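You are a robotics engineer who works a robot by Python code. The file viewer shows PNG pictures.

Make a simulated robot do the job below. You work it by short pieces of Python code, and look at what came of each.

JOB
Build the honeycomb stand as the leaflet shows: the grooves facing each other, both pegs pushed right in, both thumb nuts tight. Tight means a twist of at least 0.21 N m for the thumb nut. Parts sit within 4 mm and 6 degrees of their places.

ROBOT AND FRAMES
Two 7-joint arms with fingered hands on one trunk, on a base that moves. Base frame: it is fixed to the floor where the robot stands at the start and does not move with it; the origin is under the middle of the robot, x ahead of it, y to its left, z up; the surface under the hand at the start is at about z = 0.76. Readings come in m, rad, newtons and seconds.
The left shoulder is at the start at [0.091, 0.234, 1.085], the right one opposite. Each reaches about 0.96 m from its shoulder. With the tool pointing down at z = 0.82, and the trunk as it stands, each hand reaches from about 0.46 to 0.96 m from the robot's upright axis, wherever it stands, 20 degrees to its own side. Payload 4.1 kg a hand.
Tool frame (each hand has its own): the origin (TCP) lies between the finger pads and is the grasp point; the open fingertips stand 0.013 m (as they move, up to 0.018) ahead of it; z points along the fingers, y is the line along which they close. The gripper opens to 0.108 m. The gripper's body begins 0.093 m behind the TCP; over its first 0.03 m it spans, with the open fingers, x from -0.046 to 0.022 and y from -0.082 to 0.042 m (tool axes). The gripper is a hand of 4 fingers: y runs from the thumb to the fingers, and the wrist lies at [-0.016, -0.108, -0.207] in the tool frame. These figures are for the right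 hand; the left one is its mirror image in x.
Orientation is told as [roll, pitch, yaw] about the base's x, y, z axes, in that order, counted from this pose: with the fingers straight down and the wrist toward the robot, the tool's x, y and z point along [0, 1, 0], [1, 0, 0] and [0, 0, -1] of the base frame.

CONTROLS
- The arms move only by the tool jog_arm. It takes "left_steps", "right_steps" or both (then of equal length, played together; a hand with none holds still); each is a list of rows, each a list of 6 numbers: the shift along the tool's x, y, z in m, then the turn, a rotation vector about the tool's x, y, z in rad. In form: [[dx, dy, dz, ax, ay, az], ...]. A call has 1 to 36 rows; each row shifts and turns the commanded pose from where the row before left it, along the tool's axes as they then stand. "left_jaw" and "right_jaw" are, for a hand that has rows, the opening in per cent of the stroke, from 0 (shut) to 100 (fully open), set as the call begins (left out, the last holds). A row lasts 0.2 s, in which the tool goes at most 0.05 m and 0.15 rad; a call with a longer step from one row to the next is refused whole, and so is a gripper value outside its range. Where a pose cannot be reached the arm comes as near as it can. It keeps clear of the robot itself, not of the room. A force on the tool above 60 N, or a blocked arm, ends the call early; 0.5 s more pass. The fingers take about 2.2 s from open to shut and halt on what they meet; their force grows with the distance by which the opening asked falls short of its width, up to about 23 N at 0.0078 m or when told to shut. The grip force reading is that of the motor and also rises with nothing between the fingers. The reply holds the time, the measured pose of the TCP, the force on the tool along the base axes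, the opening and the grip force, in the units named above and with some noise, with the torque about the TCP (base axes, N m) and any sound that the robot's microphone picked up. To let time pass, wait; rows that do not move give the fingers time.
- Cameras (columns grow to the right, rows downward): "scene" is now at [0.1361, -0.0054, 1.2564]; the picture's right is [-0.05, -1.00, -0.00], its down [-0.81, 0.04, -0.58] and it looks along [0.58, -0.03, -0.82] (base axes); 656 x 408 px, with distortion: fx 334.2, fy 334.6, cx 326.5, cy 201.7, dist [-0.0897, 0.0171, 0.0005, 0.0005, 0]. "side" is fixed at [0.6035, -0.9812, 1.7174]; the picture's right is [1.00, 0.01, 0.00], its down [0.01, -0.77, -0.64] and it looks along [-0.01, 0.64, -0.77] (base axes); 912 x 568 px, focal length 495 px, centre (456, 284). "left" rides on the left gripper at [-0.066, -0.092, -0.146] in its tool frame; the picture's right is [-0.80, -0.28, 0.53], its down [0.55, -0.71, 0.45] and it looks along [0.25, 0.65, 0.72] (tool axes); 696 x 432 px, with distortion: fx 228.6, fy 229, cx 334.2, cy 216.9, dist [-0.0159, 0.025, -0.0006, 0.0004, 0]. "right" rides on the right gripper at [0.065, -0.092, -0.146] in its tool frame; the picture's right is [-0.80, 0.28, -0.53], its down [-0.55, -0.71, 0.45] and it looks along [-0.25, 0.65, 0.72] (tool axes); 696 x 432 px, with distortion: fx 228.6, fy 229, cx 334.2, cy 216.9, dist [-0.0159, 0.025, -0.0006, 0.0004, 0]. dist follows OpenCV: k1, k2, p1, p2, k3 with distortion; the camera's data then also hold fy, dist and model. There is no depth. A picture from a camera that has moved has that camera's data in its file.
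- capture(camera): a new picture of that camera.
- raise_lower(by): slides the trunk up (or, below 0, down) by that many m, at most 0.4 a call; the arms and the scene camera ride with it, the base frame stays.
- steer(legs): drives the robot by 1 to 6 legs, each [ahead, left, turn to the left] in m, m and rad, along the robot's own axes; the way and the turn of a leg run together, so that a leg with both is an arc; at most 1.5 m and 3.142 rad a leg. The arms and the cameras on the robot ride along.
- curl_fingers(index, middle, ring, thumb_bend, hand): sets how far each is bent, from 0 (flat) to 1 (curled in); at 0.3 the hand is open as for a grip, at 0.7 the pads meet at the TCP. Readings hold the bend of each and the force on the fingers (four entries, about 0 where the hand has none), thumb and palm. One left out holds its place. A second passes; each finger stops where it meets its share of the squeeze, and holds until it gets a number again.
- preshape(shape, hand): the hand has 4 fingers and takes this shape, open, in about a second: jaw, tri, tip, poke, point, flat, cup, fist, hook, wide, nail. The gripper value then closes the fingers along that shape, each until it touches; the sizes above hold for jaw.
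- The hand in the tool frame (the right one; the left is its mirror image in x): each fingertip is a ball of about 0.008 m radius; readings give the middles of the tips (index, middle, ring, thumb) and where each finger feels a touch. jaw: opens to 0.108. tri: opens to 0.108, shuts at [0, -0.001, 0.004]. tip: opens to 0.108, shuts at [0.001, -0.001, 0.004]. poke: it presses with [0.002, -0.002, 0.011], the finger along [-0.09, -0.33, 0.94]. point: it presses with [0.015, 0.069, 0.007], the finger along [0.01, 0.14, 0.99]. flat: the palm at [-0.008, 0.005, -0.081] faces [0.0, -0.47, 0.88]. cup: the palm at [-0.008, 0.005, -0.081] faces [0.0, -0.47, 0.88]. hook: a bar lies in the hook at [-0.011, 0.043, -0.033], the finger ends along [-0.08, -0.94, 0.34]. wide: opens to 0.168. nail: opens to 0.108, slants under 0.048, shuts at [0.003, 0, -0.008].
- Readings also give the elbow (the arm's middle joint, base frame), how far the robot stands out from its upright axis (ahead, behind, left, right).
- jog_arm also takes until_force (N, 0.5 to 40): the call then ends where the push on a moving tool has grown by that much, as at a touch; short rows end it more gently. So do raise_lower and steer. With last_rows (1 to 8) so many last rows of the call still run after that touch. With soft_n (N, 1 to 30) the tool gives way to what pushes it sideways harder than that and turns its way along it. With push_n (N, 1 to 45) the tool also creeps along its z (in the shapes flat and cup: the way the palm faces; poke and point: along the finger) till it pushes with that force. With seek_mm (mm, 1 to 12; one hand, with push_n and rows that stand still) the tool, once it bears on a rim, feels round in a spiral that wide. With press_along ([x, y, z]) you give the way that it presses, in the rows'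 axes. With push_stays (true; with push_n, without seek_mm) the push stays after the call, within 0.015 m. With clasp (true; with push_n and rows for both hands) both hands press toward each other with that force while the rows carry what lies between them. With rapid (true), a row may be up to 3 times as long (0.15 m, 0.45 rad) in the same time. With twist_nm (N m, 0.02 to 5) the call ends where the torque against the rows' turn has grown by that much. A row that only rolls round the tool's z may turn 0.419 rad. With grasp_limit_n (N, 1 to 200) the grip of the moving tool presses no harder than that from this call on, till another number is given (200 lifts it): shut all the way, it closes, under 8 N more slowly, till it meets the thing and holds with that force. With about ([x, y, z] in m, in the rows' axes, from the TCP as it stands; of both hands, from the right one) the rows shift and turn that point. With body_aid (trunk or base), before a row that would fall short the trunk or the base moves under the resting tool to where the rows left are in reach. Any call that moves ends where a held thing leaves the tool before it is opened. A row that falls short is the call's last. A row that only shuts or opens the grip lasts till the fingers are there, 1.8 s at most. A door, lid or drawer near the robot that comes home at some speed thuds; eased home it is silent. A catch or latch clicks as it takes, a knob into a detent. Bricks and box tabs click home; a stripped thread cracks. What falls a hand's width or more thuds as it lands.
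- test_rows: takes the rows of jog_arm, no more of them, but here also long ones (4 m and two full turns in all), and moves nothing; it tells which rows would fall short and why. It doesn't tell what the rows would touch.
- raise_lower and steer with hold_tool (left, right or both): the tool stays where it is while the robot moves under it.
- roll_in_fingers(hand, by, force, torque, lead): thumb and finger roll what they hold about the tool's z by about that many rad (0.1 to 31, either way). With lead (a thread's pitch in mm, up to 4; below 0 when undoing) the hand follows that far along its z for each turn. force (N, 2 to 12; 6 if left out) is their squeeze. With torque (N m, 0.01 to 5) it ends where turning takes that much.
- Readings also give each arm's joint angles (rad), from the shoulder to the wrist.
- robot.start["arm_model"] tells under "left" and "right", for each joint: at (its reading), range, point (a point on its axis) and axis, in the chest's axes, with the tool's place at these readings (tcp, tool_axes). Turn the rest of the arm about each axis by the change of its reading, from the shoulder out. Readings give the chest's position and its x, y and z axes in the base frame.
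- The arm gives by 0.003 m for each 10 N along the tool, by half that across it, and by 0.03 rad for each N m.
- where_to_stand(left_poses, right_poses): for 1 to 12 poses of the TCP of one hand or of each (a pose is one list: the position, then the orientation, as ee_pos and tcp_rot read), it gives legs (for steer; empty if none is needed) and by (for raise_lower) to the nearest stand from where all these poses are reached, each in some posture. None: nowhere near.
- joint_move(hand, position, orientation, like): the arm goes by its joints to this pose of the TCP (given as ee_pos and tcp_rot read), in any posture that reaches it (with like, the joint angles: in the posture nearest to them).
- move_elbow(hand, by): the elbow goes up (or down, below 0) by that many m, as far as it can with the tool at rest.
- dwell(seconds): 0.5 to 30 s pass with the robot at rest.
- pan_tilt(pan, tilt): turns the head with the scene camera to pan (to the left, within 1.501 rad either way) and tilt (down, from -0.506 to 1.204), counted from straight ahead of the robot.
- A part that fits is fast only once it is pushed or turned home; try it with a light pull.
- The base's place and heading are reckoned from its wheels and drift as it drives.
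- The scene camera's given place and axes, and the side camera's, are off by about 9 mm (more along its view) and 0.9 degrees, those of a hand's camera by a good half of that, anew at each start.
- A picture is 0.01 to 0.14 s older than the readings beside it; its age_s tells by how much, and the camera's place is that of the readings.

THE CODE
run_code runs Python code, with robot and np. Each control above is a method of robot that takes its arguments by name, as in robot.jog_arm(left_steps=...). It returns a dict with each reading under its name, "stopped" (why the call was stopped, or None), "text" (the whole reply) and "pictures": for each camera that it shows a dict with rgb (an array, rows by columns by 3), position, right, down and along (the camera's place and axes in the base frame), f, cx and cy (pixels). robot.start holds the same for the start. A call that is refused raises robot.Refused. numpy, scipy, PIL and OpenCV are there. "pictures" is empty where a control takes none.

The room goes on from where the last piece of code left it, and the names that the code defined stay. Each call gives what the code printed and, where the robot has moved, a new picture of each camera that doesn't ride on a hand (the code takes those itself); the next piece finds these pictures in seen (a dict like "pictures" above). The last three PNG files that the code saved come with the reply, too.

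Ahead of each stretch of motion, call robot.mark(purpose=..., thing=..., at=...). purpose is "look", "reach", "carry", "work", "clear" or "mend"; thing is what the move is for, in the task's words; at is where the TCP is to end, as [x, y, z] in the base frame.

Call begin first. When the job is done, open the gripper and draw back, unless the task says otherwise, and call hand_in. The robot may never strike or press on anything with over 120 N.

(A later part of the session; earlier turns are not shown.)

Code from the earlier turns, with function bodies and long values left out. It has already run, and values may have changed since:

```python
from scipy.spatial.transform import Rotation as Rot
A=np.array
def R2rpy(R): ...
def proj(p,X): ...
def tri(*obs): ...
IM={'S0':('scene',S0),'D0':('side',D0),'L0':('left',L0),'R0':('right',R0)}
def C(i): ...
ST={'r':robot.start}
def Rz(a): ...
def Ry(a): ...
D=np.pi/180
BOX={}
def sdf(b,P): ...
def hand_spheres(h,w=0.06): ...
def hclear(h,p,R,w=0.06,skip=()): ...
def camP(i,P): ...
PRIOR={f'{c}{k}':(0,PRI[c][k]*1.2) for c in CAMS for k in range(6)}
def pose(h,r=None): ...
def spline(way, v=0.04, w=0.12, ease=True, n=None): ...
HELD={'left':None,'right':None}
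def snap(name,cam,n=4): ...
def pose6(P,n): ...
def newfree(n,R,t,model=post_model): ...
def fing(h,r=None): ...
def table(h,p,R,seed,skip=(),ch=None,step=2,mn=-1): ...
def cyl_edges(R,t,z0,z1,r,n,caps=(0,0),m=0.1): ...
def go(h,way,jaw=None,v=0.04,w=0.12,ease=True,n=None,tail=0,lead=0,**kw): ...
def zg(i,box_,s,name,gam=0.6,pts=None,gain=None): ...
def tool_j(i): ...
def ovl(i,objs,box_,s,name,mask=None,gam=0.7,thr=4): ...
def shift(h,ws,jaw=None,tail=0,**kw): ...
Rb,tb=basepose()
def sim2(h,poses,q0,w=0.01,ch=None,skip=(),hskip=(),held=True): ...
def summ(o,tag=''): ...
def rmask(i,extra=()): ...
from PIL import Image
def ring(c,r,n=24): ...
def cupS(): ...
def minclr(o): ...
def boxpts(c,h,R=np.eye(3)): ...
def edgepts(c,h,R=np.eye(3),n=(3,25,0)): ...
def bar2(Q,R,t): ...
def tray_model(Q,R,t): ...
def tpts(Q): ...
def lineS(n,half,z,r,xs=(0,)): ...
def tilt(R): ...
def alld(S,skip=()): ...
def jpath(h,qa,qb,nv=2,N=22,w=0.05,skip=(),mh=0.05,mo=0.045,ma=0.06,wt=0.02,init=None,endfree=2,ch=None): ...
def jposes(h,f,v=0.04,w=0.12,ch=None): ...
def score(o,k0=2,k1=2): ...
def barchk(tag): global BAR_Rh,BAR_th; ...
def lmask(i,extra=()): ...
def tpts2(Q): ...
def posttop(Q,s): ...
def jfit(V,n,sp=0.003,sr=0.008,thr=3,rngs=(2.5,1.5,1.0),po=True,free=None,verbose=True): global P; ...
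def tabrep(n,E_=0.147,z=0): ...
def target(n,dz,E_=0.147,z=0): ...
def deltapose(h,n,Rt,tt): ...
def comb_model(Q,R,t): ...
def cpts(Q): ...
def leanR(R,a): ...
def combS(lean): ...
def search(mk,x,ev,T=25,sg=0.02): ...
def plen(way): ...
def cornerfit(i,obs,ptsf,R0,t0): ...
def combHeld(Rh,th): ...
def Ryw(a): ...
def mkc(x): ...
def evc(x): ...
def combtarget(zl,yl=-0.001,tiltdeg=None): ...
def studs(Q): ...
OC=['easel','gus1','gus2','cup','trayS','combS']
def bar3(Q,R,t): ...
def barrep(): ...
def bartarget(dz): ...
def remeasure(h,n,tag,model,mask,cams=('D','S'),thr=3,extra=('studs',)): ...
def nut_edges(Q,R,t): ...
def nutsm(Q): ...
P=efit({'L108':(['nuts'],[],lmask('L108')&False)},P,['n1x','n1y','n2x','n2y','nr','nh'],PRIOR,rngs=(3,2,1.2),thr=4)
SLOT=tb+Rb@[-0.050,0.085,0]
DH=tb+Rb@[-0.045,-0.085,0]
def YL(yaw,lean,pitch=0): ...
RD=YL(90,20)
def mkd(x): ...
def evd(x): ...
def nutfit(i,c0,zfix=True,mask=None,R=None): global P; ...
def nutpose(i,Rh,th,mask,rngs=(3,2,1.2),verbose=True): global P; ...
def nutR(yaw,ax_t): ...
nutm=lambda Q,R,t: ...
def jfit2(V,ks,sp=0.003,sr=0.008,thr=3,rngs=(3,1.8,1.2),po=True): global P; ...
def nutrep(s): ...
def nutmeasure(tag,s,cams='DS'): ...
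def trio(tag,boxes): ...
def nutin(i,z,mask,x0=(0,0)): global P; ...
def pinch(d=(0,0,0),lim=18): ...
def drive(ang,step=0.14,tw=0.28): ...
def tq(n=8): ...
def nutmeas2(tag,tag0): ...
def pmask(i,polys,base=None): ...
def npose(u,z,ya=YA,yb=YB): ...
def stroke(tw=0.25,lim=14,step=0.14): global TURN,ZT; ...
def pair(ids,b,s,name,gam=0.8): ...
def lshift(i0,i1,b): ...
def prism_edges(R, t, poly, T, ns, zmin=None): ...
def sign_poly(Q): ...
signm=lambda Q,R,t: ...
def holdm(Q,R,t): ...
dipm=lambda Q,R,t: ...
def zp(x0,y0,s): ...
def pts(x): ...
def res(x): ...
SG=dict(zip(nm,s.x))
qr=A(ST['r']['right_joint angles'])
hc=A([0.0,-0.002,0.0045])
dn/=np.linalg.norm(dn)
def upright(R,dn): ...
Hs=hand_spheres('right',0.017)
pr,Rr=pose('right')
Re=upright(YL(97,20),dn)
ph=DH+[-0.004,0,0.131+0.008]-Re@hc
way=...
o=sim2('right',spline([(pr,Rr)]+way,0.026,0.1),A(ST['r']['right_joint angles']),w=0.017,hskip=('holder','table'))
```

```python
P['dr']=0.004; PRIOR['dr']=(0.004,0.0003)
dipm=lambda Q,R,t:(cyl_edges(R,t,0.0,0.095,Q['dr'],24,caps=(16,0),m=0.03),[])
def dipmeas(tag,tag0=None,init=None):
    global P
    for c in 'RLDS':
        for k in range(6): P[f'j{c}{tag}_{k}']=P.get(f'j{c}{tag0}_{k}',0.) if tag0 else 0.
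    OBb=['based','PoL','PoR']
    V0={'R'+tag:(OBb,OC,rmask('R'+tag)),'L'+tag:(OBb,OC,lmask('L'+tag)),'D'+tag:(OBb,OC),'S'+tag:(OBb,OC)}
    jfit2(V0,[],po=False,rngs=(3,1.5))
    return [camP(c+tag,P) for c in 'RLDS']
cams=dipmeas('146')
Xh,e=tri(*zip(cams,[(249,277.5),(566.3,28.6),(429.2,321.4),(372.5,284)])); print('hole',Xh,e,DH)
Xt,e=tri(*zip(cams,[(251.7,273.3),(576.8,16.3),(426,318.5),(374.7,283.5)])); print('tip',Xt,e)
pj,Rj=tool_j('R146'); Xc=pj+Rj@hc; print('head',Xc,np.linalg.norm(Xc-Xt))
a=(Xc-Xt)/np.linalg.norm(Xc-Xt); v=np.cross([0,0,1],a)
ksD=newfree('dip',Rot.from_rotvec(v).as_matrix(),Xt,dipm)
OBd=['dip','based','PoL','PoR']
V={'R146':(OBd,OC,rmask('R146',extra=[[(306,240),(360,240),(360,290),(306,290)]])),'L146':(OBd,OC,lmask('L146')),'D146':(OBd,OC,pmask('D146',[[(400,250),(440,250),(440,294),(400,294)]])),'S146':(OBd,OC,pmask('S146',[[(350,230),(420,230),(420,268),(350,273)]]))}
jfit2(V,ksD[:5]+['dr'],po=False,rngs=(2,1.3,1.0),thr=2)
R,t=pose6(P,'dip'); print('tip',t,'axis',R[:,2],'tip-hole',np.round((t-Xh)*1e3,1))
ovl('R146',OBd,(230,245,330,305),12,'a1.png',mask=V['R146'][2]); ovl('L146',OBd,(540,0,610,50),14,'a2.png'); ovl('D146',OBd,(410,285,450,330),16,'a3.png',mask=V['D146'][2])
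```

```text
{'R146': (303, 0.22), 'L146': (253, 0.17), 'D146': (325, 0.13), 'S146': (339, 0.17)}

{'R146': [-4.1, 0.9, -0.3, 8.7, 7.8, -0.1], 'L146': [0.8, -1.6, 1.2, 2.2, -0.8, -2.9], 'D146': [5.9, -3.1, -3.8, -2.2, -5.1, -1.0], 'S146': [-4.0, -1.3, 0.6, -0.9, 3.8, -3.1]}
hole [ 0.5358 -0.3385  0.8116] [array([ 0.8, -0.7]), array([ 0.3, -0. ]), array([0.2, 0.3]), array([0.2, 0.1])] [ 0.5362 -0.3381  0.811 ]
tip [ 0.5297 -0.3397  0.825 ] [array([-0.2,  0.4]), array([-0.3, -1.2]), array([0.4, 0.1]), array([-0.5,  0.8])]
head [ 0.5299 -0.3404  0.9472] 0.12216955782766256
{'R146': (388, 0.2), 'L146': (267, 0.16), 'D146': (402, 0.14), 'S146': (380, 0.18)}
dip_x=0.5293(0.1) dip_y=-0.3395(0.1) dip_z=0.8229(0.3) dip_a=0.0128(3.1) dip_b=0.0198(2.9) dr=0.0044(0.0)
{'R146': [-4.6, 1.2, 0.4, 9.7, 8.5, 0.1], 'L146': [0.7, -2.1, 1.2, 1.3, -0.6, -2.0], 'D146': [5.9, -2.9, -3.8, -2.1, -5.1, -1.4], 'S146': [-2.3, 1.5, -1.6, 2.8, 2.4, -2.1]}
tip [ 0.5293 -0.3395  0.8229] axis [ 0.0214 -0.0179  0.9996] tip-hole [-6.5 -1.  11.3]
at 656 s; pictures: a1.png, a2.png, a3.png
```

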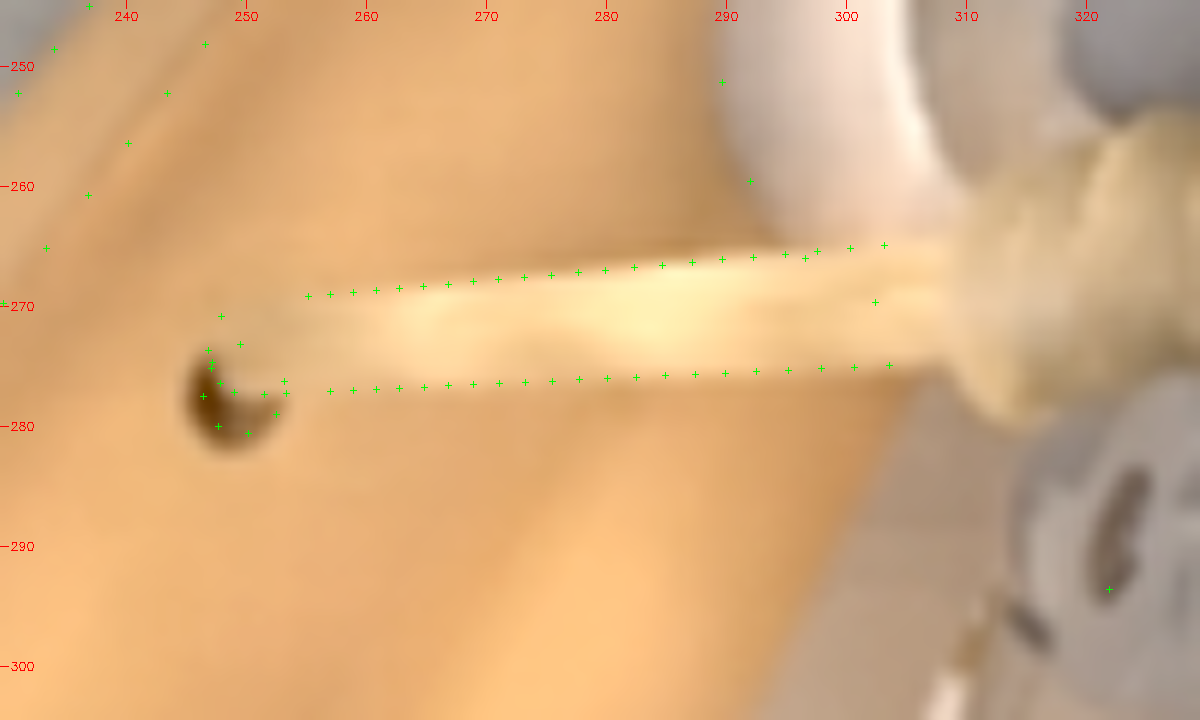

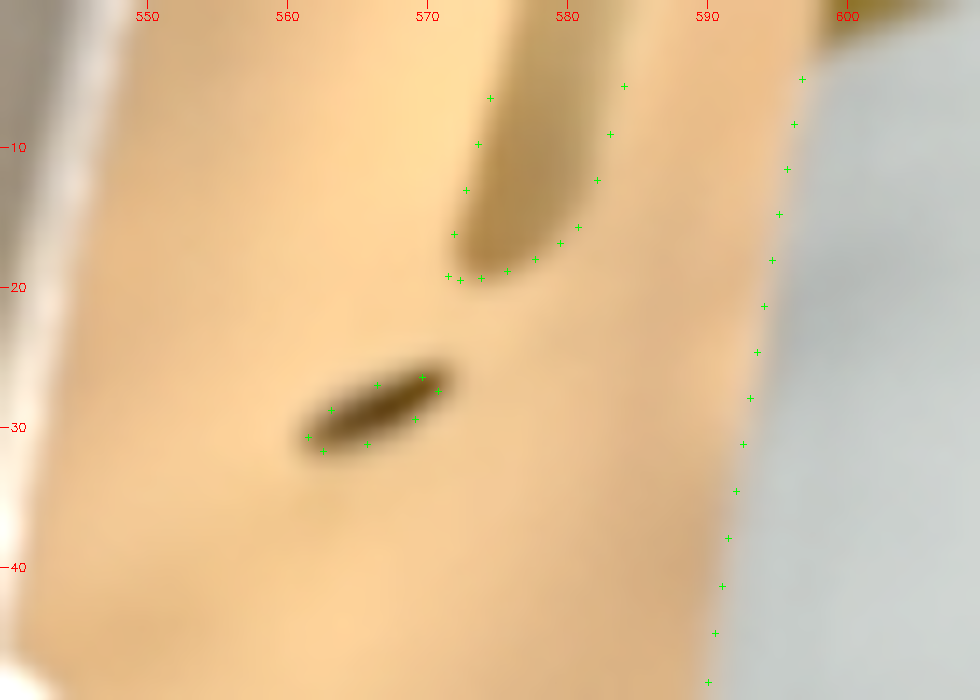

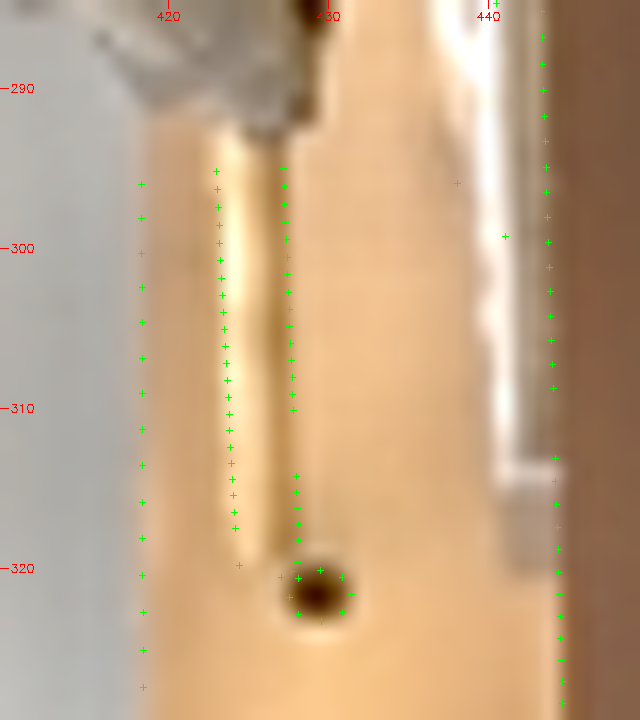

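```python
p,R=pose('right'); Rw,t=pose6(P,'dip'); pj,Rj=tool_j('R146'); tipT=Rj.T@(t-pj); RdT=Rj.T@Rw; print(tipT)
dR=Rot.from_rotvec(np.cross(Rw[:,2],[0,0,1])*0.7).as_matrix(); R1=dR@R; c=p+R@tipT+A([0.0064,0.0009,-0.008]); p1=c-R1@tipT
r=go('right',[(p1,R1)],v=0.006,w=0.02,tail=1)
def dipfit(tag,tag0):
    for c,n in zip('RLDS',('right','left','side','scene')): snap(c+tag,n,8)
    for c in 'RLDS':
        for k in range(6): P[f'j{c}{tag}_{k}']=P[f'j{c}{tag0}_{k}']
    pj,Rj=tool_j('R'+tag); ks=newfree('dip',Rj@RdT,pj+Rj@tipT,dipm)
    V={'R'+tag:(OBd,OC,rmask('R'+tag,extra=[[(306,240),(360,240),(360,290),(306,290)]])),'L'+tag:(OBd,OC,lmask('L'+tag)),'D'+tag:(OBd,OC,pmask('D'+tag,[[(400,250),(440,250),(440,297),(400,297)]])),'S'+tag:(OBd,OC,pmask('S'+tag,[[(350,230),(420,230),(420,269),(350,274)]]))}
    jfit2(V,ks[:5],po=False,rngs=(2.5,1.5,1.0),thr=2)
    R,t=pose6(P,'dip'); print('tip',t,'axis',R[:,2],'tip-hole',np.round((t-A([0.536,-0.3383,0.811]))*1e3,1))
    trio(tag,[('L',(545,5,590,50),12),('D',(415,300,445,332),16),('R',(235,258,275,292),14)])
dipfit('147','146')
```

```text
[0.0406 0.003  0.1212]
  go right 5 rows; stopped None err [1.3 0.3 1.5] [ 0.  -0.4 -0.1] F [0.0, -0.2, -0.3] w 0.0156 q [1.148, 1.031, -2.087, 2.047, -0.169, -0.264, 0.695] elb [0.4392, -0.6917, 1.3647]  clr (0.064, 'nutR')
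{'R147': (384, 0.25), 'L147': (270, 0.16), 'D147': (396, 0.14), 'S147': (371, 0.18)}
dip_x=0.5389(0.2) dip_y=-0.3396(0.5) dip_z=0.8136(19.7) dip_a=-0.0329(4.4) dip_b=0.0039(3.8)
{'R147': [-2.8, 0.9, 0.1, 7.3, 6.0, 1.5], 'L147': [0.8, -2.1, 1.2, 1.5, -0.6, -2.0], 'D147': [6.0, -3.2, -3.7, -2.3, -5.2, -1.4], 'S147': [-4.1, -2.7, 0.4, -2.3, 4.0, -3.0]}
tip [ 0.5389 -0.3396  0.8136] axis [0.005  0.0257 0.9997] tip-hole [ 2.9 -1.3  2.6]
at 657 s; pictures: scene, side, a.png, b.png
```

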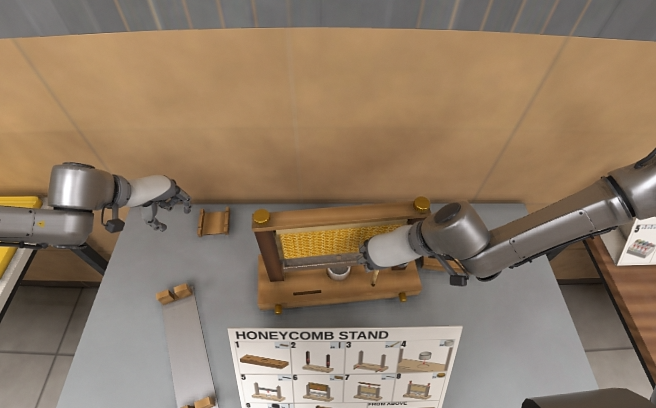

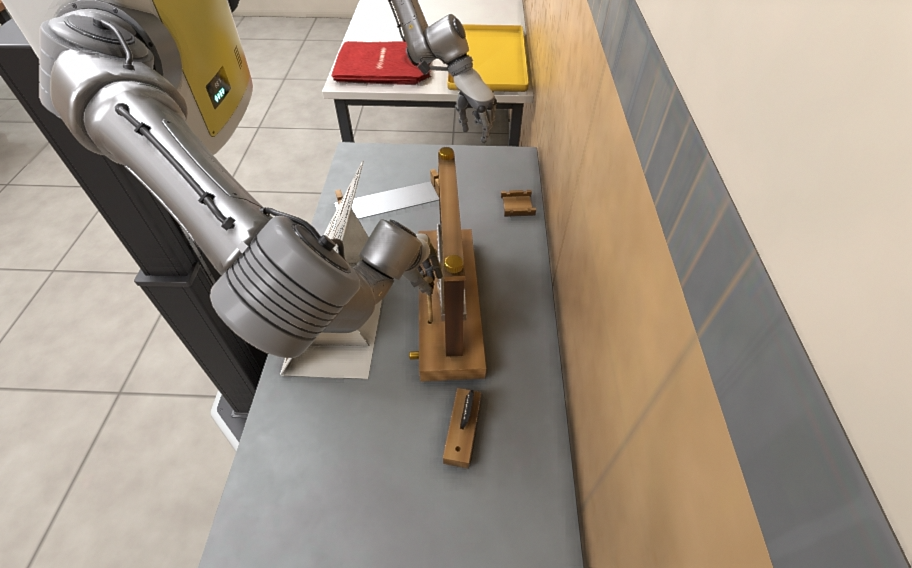

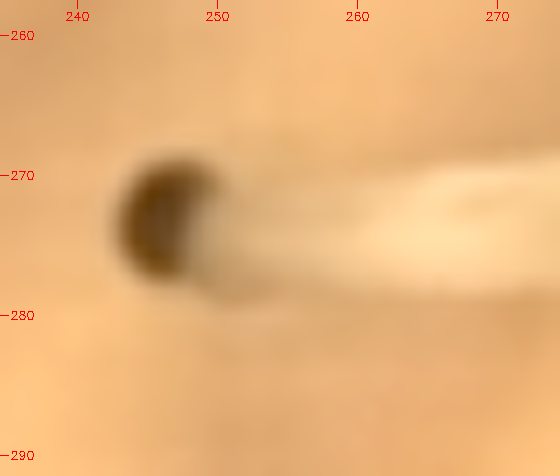

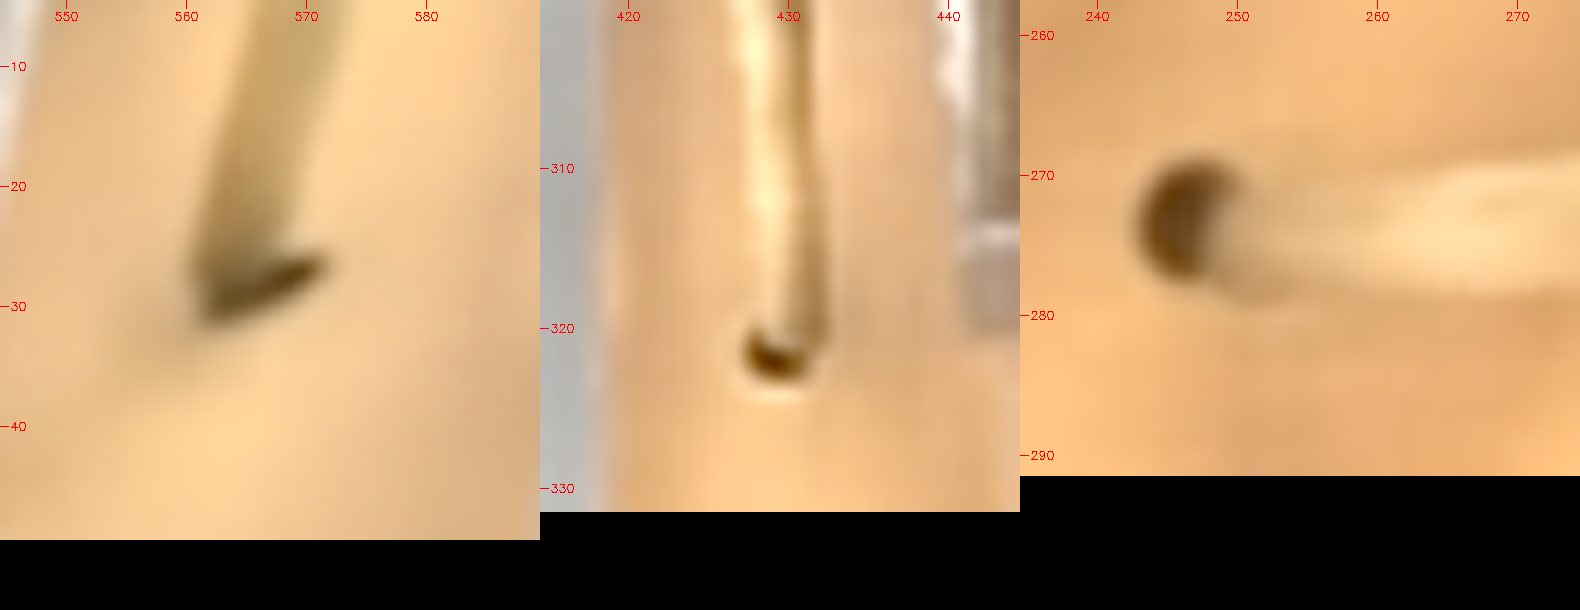

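```python
def diffsolve(X0,obs):
    Js=[];b=[]
    for i,dv,s in obs:
        q=camP(i,P); J=A([(proj(q,X0+e*0.001)[0]-proj(q,X0-e*0.001)[0])/2 for e in np.eye(3)]).T; Js.append(J/s); b.append(A(dv)/s)
    Js=np.vstack(Js); b=np.concatenate(b); x=np.linalg.lstsq(Js,b,rcond=None)[0]
    print('offset mm',np.round(x,2),'sd',np.round(np.sqrt(np.diag(np.linalg.inv(Js.T@Js))),2),'res',np.round(Js@x-b,1)); return x*1e-3
diffsolve(DH,[('R147',(5.0,0.6),0.4),('L147',(-1.9,-2.5),0.5),('D147',(1.2,-1.8),0.3)])
pj,Rj=tool_j('R147'); print(np.round((pj+Rj@tipT-A([0.536,-0.3383,0.811]))*1e3,1), Rj@RdT[:,2])
zg('S147',(362,272,386,294),22,'a1.png',gam=1.3); zg('R147',(238,262,268,286),22,'a2.png',gam=2.0)
```

```text
offset mm [2.89 1.25 5.67] sd [0.3  0.38 0.49] res [-0.4 -0.1 -0.4 -0.2  0.  -0.3]
[1.3 0.2 4.8] [ 0.0026 -0.0046  1.    ]
at 657 s; pictures: a1.png, a2.png
```

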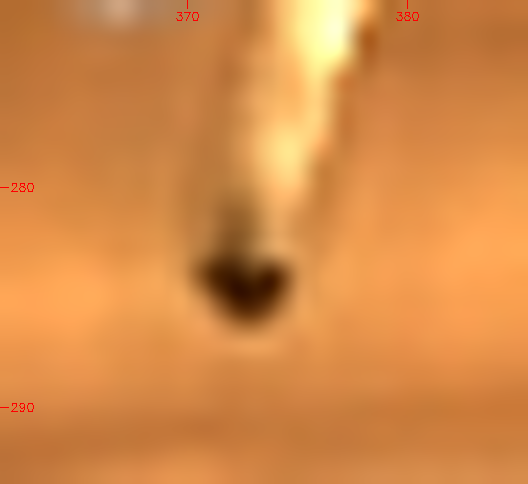

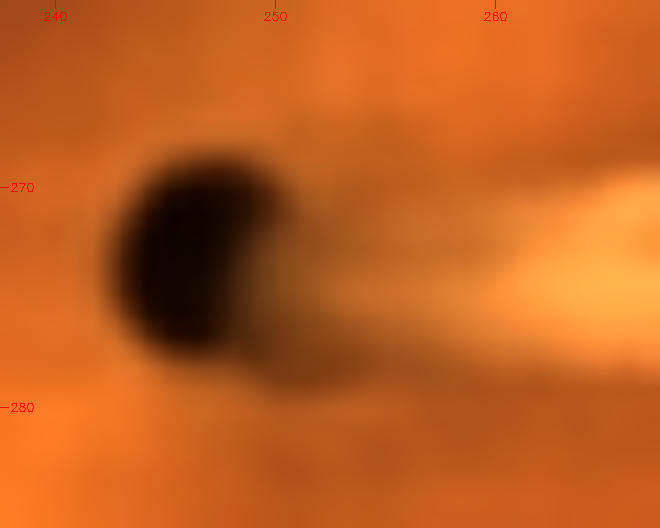

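```python
d=diffsolve(DH,[('R147',(5.1,1.8),0.4),('L147',(-1.9,-2.5),0.5),('D147',(1.2,-1.8),0.3),('S147',(0.3,-2.1),0.4)])
r=shift('right',[[-d[0]*0.9,-d[1]*0.9,-0.0015]],tail=1)
dipfit('148','147')
```

```text
offset mm [3.38 0.4  5.96] sd [0.29 0.35 0.48] res [-0.8 -1.  -1.  -1.1  0.6  0.5 -0.7 -0. ]
  shift right moved [-4.   0.2 -1.4] stopped None F [0.3, -0.2, -0.3] T [0.0, 0.0, 0.0] w 0.0168 
{'R148': (405, 0.18), 'L148': (271, 0.17), 'D148': (406, 0.15), 'S148': (370, 0.2)}
dip_x=0.5368(0.1) dip_y=-0.3398(0.2) dip_z=0.8111(0.4) dip_a=-0.0211(3.5) dip_b=-0.0344(3.1)
{'R148': [0.6, -2.1, 0.5, -1.3, -2.4, -0.6], 'L148': [0.7, -1.6, 1.3, 2.6, -0.6, -2.7], 'D148': [5.8, -3.1, -4.2, -2.2, -5.0, -1.8], 'S148': [-3.7, -3.9, 0.5, -3.5, 3.4, -3.3]}
tip [ 0.5368 -0.3398  0.8111] axis [-0.0314  0.0167  0.9994] tip-hole [ 0.8 -1.5  0.1]
at 658 s; pictures: scene, side, a.png, b.png
```

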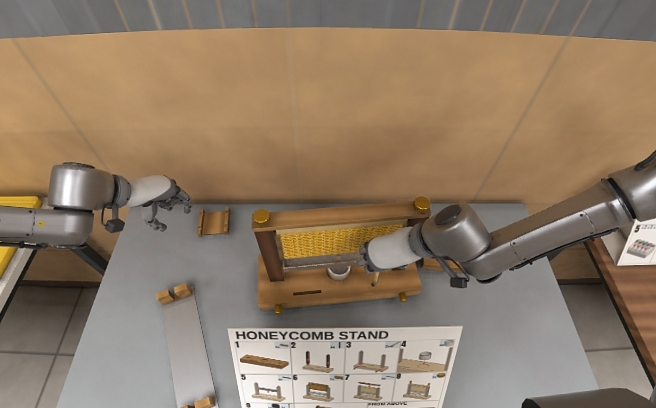

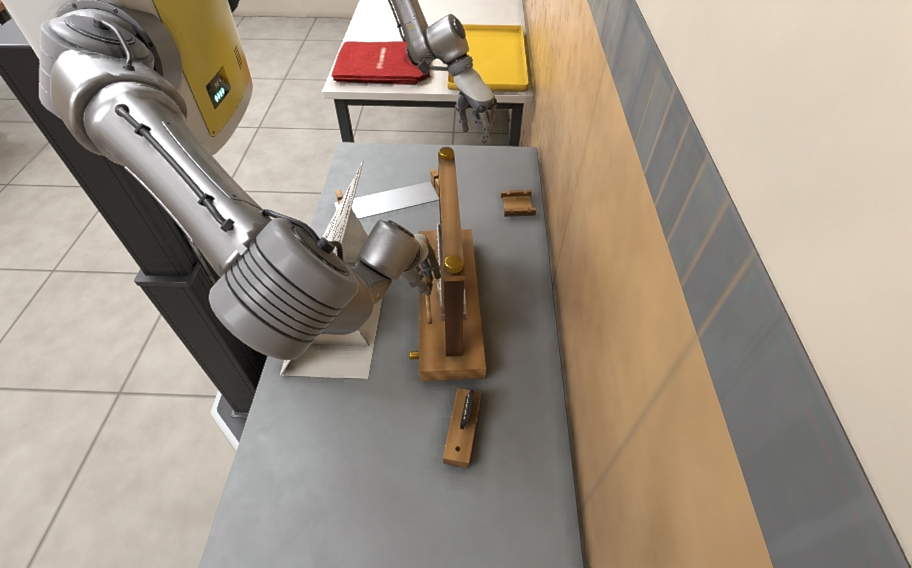

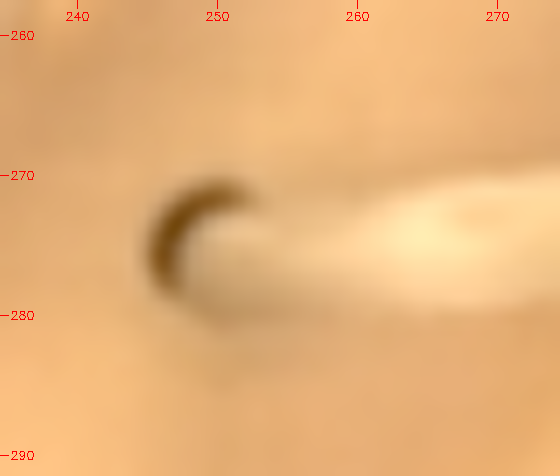

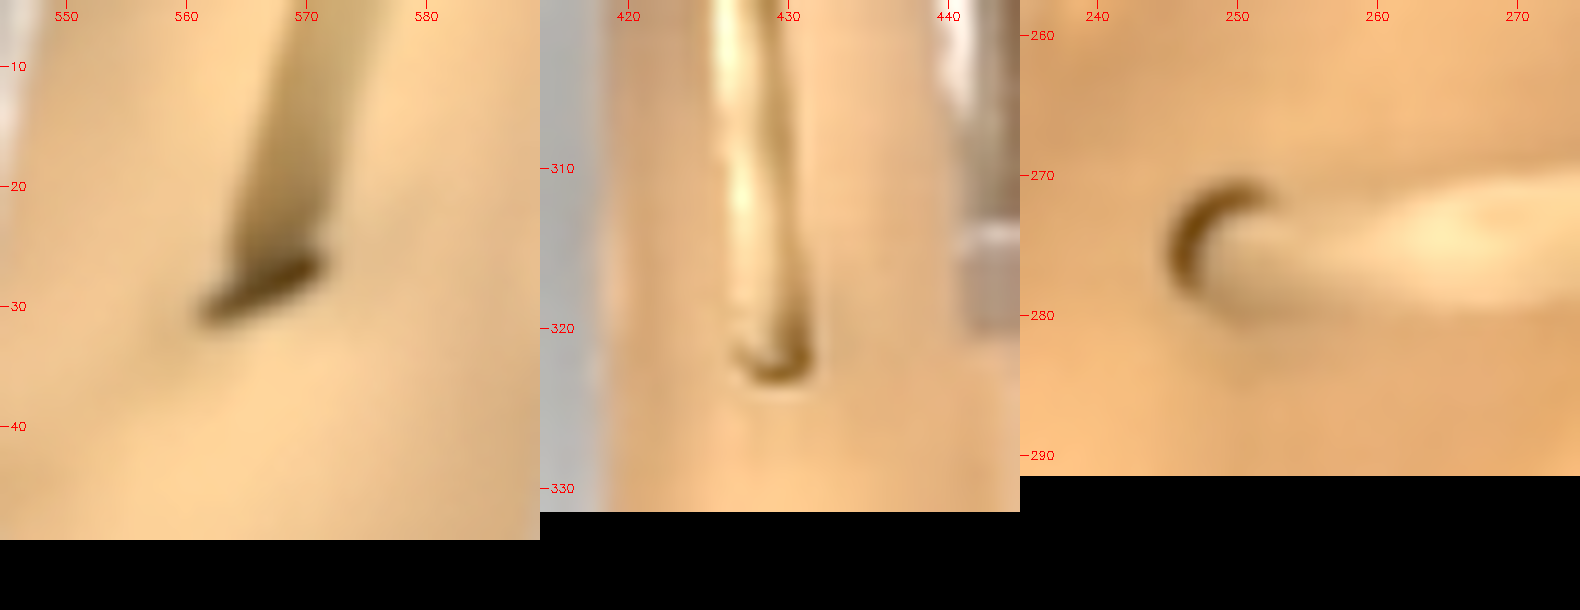

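```python
d=diffsolve(DH,[('R148',(2.1,1.5),0.4),('L148',(1.0,-1.6),0.5),('D148',(0.1,-0.7),0.3)])
p0=pose('right')[0]
r=shift('right',[[-d[0]*0.7,-d[1]*0.7,-0.001],[0,0,-0.002],[0,0,-0.003],[0.0005,0,-0.004]]+[[0.0004,0,-0.005]]*6,until_force=1.5); fing('right')
for c,n in zip('RLDS',('right','left','side','scene')): snap(c+'149',n,8)
trio('149',[('L',(545,0,595,50),10),('D',(410,280,450,332),10),('R',(235,240,345,300),6)])
```

```text
offset mm [ 0.81 -0.59  3.28] sd [0.31 0.38 0.5 ] res [-1.3 -1.8 -2.2 -1.7  0.6  0.3]
  shift right moved [  2.    0.4 -35.2] stopped stopped in row 10 (right hand): the force on the tool changed by as much as was asked; the commanded pose now lies on the row's line, as far along as the tool got F [0.3, -0.2, -0.1] T [-0.02, -0.04, -0.02] w 0.0142 
   tips [[0.0093, 0.0117, 0.0041], [-0.0085, 0.0132, 0.0043], [-0.0269, 0.0064, 0.0005], [-0.001, -0.018, 0.0033]] 
   touch [[0.0064, 0.0067, 0.0041], [-0.0083, 0.0092, 0.0034], None, [-0.0006, -0.0112, 0.0009]] ff [2.7, 2.5, 0.1, 0.0, 4.8, 0.0] w 0.0142 g 7.0 F [0.3, -0.2, -0.1] T [-0.02, -0.04, -0.02]
at 661 s; pictures: scene, side, a.png, b.png
```

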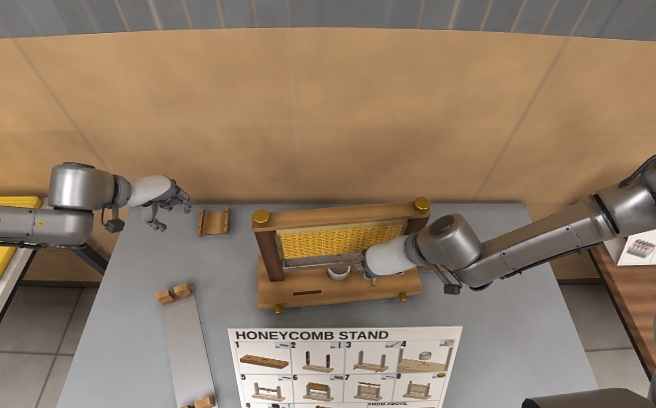

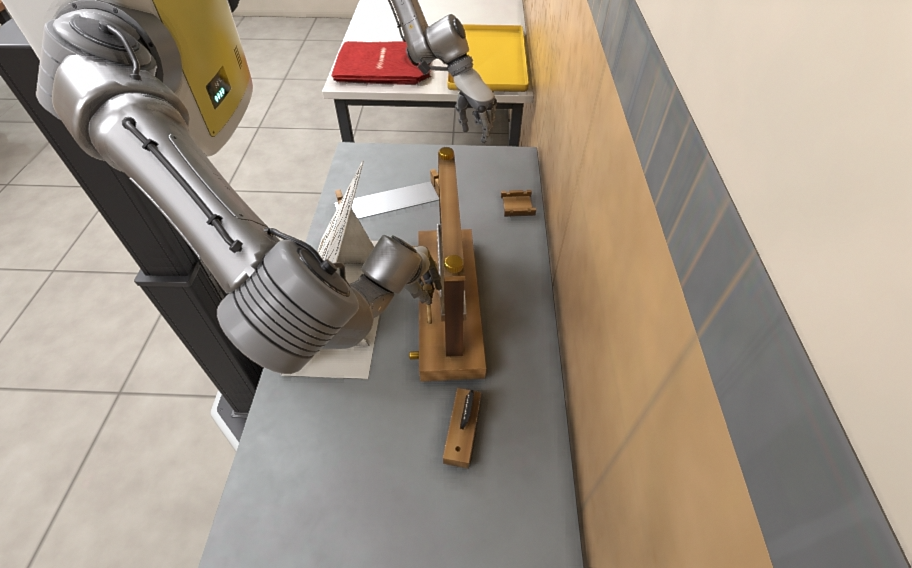

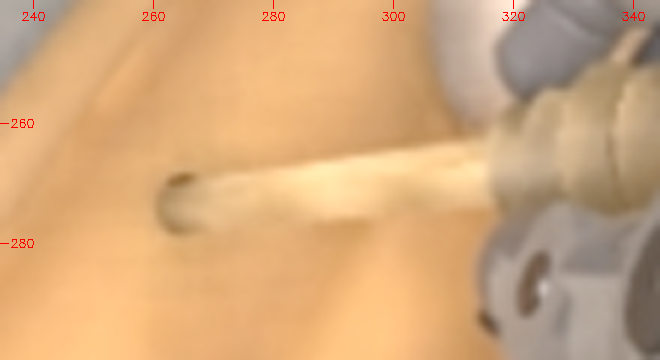

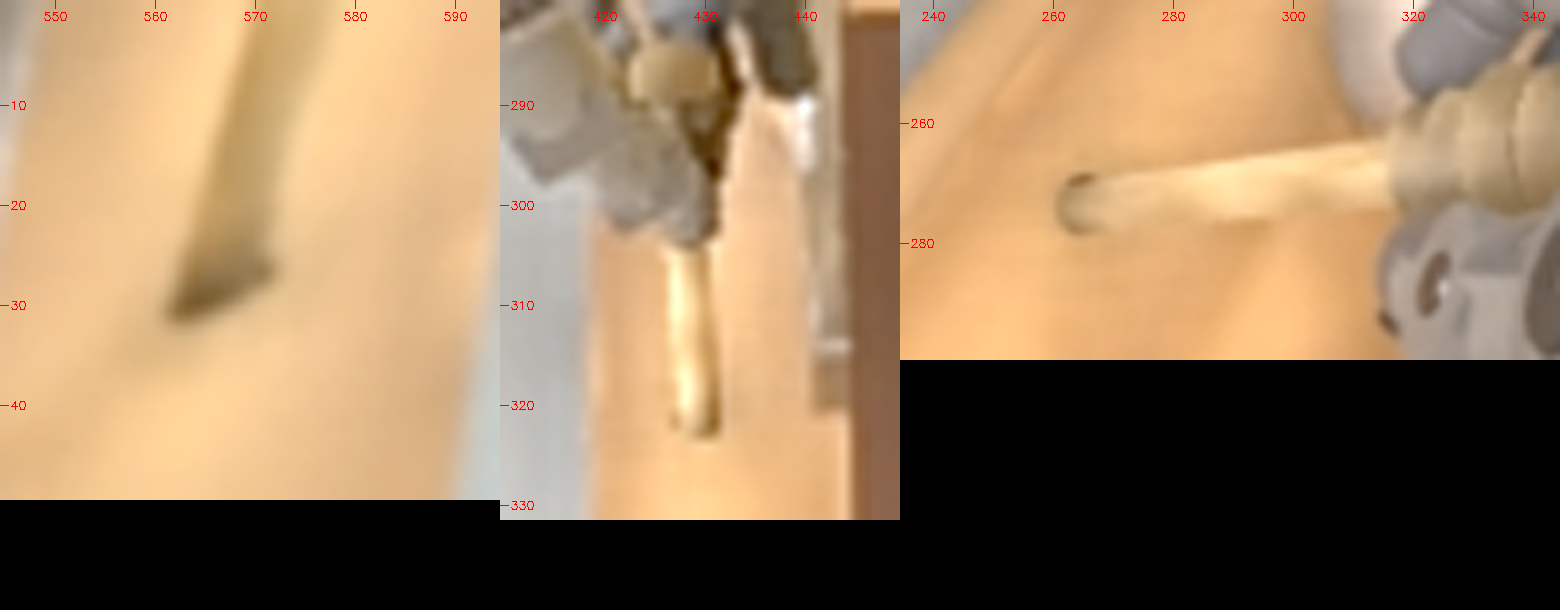

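```python
X=SLOT; L_=[]
for i in IM:
    if i[0] in 'RL' and i[1:].isdigit():
        q=C(i); v=X-A(q['position']); d=np.linalg.norm(v); uv=proj(q,X)[0]; u=Rb.T@(v/d)
        if v@A(q['along'])>0.05 and 20<uv[0]<676 and 20<uv[1]<412 and d<0.4 and abs(u[0])<0.3 and not (rmask(i) if i[0]=='R' else lmask(i))[int(uv[1]),int(uv[0])]: print(i,round(d,3),np.round(uv),np.round(u,2))
```

```text
R0 0.376 [ 72. 257.] [ 0.16  0.36 -0.92]
L81 0.341 [417. 378.] [ 0.27 -0.04 -0.96]
R84 0.222 [226. 214.] [ 0.29  0.38 -0.88]
R86 0.238 [219. 222.] [ 0.26  0.36 -0.89]
L96 0.278 [321. 385.] [ 0.12  0.56 -0.82]
L97 0.326 [352. 382.] [ 0.1   0.47 -0.88]
R146 0.389 [306. 188.] [ 0.27  0.67 -0.69]
R147 0.379 [307. 183.] [ 0.27  0.68 -0.68]
R148 0.38 [309. 185.] [ 0.28  0.68 -0.68]
R149 0.356 [322. 177.] [ 0.29  0.72 -0.63]
at 661 s; pictures: none, as the robot has not moved
```

```python
ims=[]
for i,(u,v) in (('R84',(226,214)),('L81',(417,378)),('L96',(321,385)),('L97',(352,382))):
    zg(i,(u-45,v-42,u+45,v+42),8,'a.png',gam=0.5); ims.append(np.array(Image.open('a.png')))
Image.fromarray(np.vstack([np.hstack(ims[:2]),np.hstack(ims[2:])])).save('a1.png')
```

```text
at 661 s; pictures: a.png, a1.png
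```

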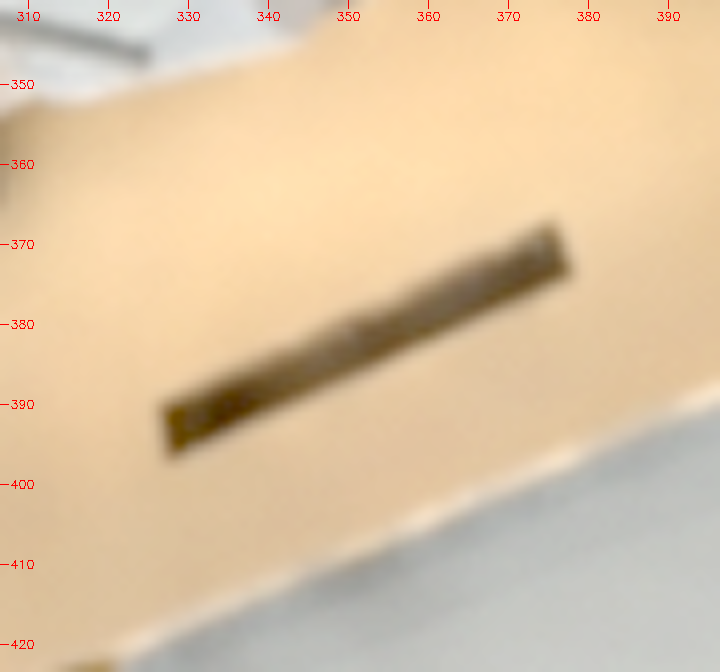

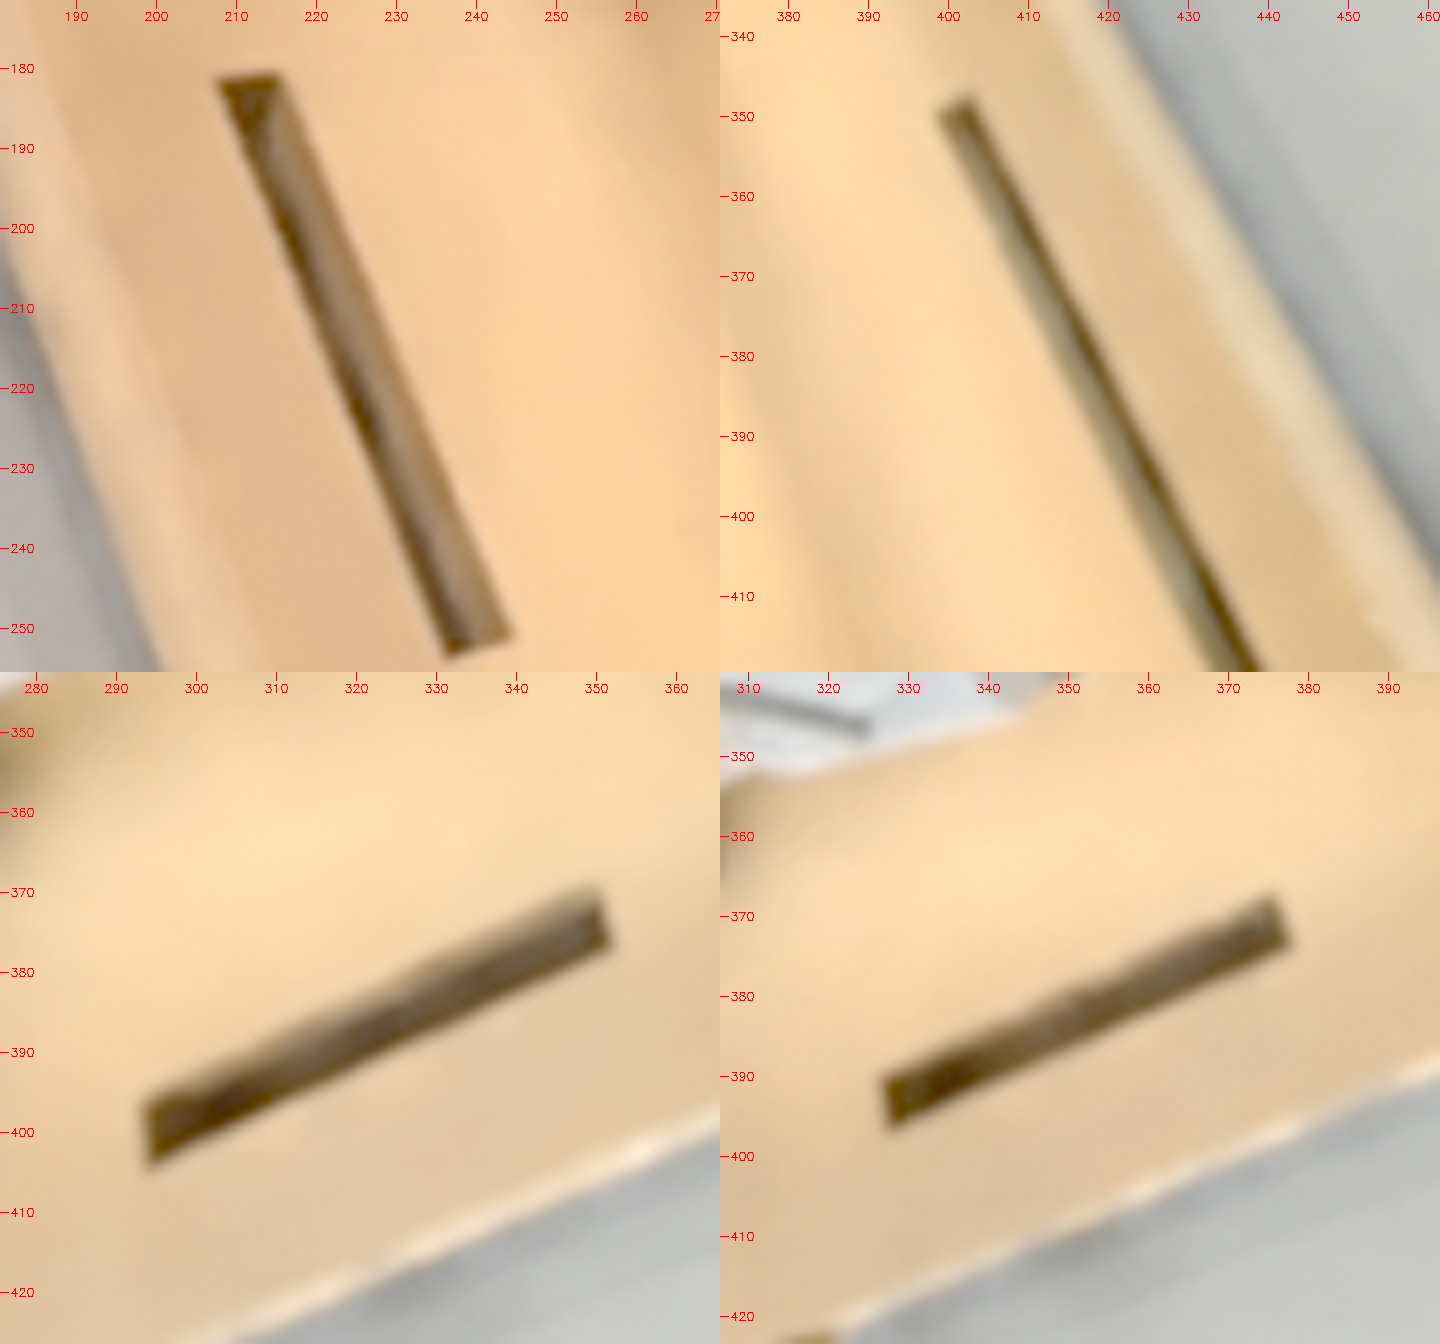

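```python
q=camP('R84',P); c0=SLOT+Rb@[0.0036,0.036,0]; u0=proj(q,c0)[0]; off=A([215.6,180.6])-u0; print(off)
pts_=np.r_[proj(q,[c0-[0,0,z] for z in (0,0.005,0.01,0.015,0.02,0.025)]),proj(q,[SLOT+Rb@[sx*0.0036,sy*0.036,0] for sx in (-1,1) for sy in (-1,1)])]+off
zg('R84',(200,174,245,215),22,'a1.png',gam=0.6,pts=pts_)
BOX['dipperS']=(A([0.536,-0.3383,0.868]),A([0.013,0.013,0.060]),np.eye(3))
Rs0=Rz(SG['yaw'])@Ry(SG['lean']); ts0=A([SG['x'],SG['y'],0.7896]); Gs=ts0+Rs0@[0,0,0.025]; print('pinch point',Gs)
for lean in (22,26,30):
    Rrel=YL(90,lean)      # tool in the sign's frame
    Rpl=Rb@Rrel; ppl=SLOT+[0,0,0.025-0.012]-Rpl@[0,0,0.004]
    Rpk=Rs0@Rrel; ppk=Gs-Rpk@[0,0,0.004]
    print('lean',lean,'place hand',hclear('right',ppl,Rpl,0.07,skip=('base','table')),'pick hand',hclear('right',ppk,Rpk,0.085,skip=('sign0','holder','table')))
    table('right',ppl,Rpl,[1.04,0.52,-2.1,1.65,-0.41,-0.4,1.15],step=1,mn=0.02)
```

```text
[-0.656   1.1303]
pinch point [ 0.6216 -0.5442  0.814 ]
lean 22 place hand (0.008, 'trayS') pick hand (0.027, 'base')
     [ 1.24  0.37 -2.38  1.57 -0.74 -0.5   1.75] [ 0.52 -0.47  1.29] (0.023, 'nutR')
     [ 1.19  0.41 -2.32  1.58 -0.7  -0.47  1.63] [ 0.52 -0.49  1.28] (0.028, 'nutR')
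     [ 1.14  0.44 -2.26  1.59 -0.65 -0.45  1.51] [ 0.51 -0.51  1.27] (0.035, 'nutR')
     [ 1.09  0.47 -2.2   1.6  -0.59 -0.44  1.38] [ 0.5  -0.52  1.26] (0.041, 'dipperS')
     [ 1.05  0.49 -2.14  1.61 -0.53 -0.43  1.26] [ 0.49 -0.53  1.25] (0.046, 'easel')
     [ 1.    0.51 -2.09  1.63 -0.46 -0.42  1.14] [ 0.48 -0.54  1.23] (0.046, 'easel')
     [ 0.96  0.53 -2.03  1.64 -0.39 -0.42  1.01] [ 0.47 -0.55  1.22] (0.044, 'easel')
     [ 0.92  0.54 -1.98  1.66 -0.32 -0.42  0.89] [ 0.46 -0.56  1.21] (0.039, 'easel')
     [ 0.87  0.55 -1.93  1.67 -0.24 -0.43  0.76] [ 0.45 -0.57  1.2 ] (0.031, 'easel')
     [ 0.83  0.56 -1.87  1.69 -0.17 -0.44  0.64] [ 0.44 -0.57  1.19] (0.024, 'easel')
lean 26 place hand (0.011, 'trayS') pick hand (0.026, 'base')
     [ 1.3   0.29 -2.5   1.58 -0.73 -0.65  1.82] [ 0.53 -0.44  1.3 ] (0.026, 'barS')
     [ 1.24  0.34 -2.43  1.59 -0.72 -0.61  1.71] [ 0.52 -0.46  1.29] (0.028, 'easel')
     [ 1.19  0.39 -2.35  1.6  -0.69 -0.58  1.6 ] [ 0.52 -0.49  1.28] (0.029, 'easel')
     [ 1.14  0.43 -2.28  1.6  -0.66 -0.55  1.48] [ 0.51 -0.5   1.26] (0.03, 'easel')
     [ 1.08  0.46 -2.21  1.61 -0.62 -0.52  1.36] [ 0.5  -0.52  1.25] (0.031, 'easel')
     [ 1.03  0.49 -2.14  1.62 -0.57 -0.5   1.24] [ 0.48 -0.53  1.24] (0.032, 'easel')
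     [ 0.98  0.51 -2.08  1.63 -0.51 -0.49  1.12] [ 0.47 -0.55  1.23] (0.033, 'easel')
     [ 0.92  0.53 -2.02  1.65 -0.45 -0.48  0.99] [ 0.46 -0.56  1.21] (0.032, 'easel')
     [ 0.87  0.55 -1.96  1.66 -0.39 -0.48  0.87] [ 0.45 -0.56  1.2 ] (0.028, 'easel')
     [ 0.82  0.56 -1.9   1.67 -0.33 -0.48  0.75] [ 0.44 -0.57  1.19] (0.021, 'easel')
lean 30 place hand (0.012, 'postL') pick hand (0.026, 'base')
at 661 s; pictures: a1.png
```

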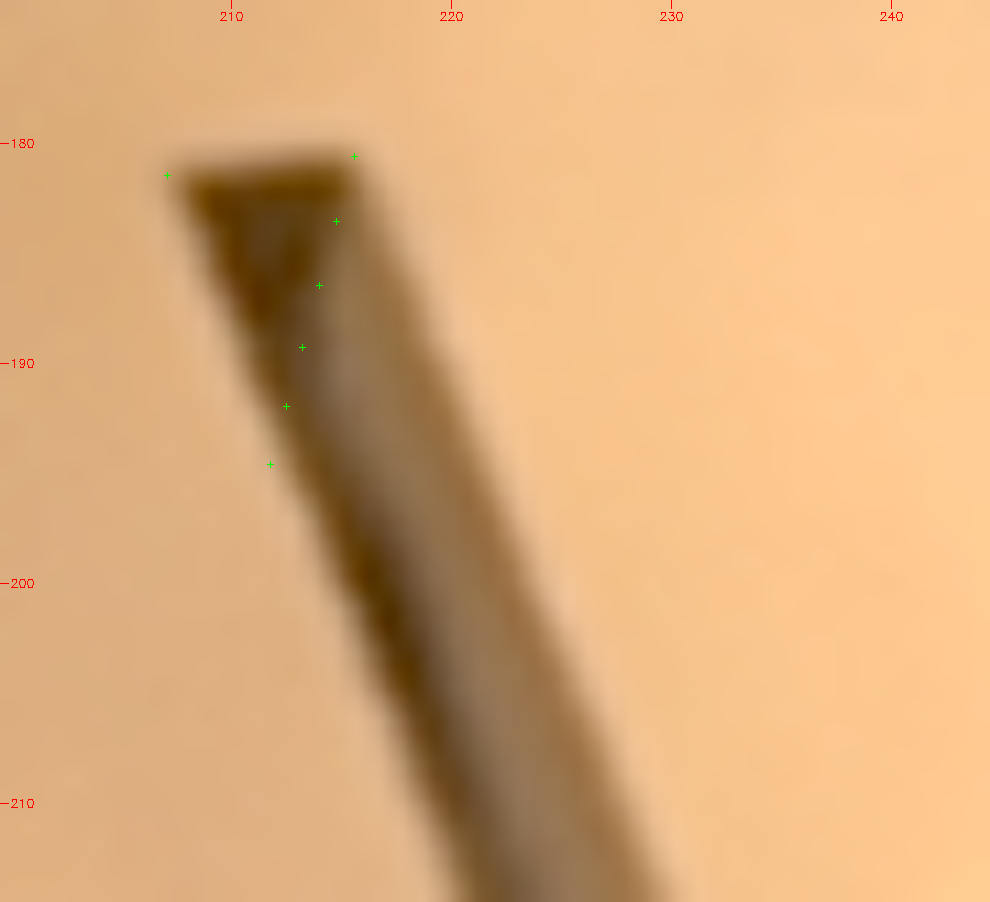

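```python
HELD['right']=None
LEAN=24; Rrel=YL(90,LEAN); Rpk=Rs0@Rrel; gs=A([0.0,0.0,0.004]); ppk=Gs-Rpk@gs; phov=ppk+Rs0@[0,0,0.052]
pr,Rr=pose('right'); print(pr,phov,np.degrees(R2rpy(Rpk)))
way=[(pr+[-0.010,0,0.036],Rr),(A([0.512,-0.42,0.975]),YL(92,19)),(A([0.545,-0.52,0.955]),YL(85,15)),(A([0.605,-0.546,0.905]),YL(81,12)),(phov,Rpk)]
o=sim2('right',spline([(pr,Rr)]+way,0.035,0.1),A(ST['r']['right_joint angles']),w=0.046); summ(o)
for x in o: print(np.round(x[0],2),x[2],x[3])
```

```text
[ 0.5336 -0.3324  0.9096] [ 0.6322 -0.546   0.8686] [-11.1797   0.      80.1188]
 13 arm (0.054, 'nutR', 0) hand (0.004, 'dipperS', 0) held (9, None, 0) bad [] marg 0.39 dq 0.13 q [ 0.88  1.13 -1.86  1.39 -0.01  0.37  0.68] elb [ 0.38 -0.73  1.32]
[ 1.08  1.01 -2.06  2.   -0.19 -0.26  0.68] (0.054, 'nutR') (0.004, 'dipperS')
[ 1.13  1.04 -2.08  2.07 -0.17 -0.28  0.69] (0.071, 'nutR') (0.014, 'dipperS')
[ 1.11  1.12 -2.07  2.11 -0.19 -0.26  0.69] (0.087, 'nutR') (0.022, 'dipperS')
[ 1.06  1.23 -2.03  2.12 -0.23 -0.18  0.69] (0.109, 'nutR') (0.029, 'combS')
[ 0.99  1.32 -1.96  2.1  -0.25 -0.08  0.68] (0.131, 'nutR') (0.026, 'postR')
[ 0.96  1.38 -1.92  2.05 -0.24 -0.    0.68] (0.148, 'nutR') (0.022, 'postR')
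[ 0.92  1.41 -1.89  1.98 -0.21  0.09  0.67] (0.164, 'nutR') (0.02, 'postR')
[ 0.91  1.41 -1.87  1.9  -0.18  0.15  0.67] (0.175, 'nutR') (0.031, 'postR')
[ 0.91  1.37 -1.86  1.81 -0.14  0.21  0.68] (0.178, 'nutR') (0.045, 'postR')
[ 0.91  1.31 -1.86  1.68 -0.1   0.27  0.68] (0.177, 'barS') (0.053, 'postR')
[ 0.9   1.23 -1.86  1.55 -0.06  0.31  0.69] (0.173, 'barS') (0.055, 'sign0')
[ 0.89  1.16 -1.86  1.45 -0.03  0.35  0.68] (0.171, 'barS') (0.031, 'sign0')
[ 0.88  1.13 -1.86  1.39 -0.01  0.37  0.68] (0.171, 'barS') (0.019, 'sign0')
at 661 s; pictures: none, as the robot has not moved
```

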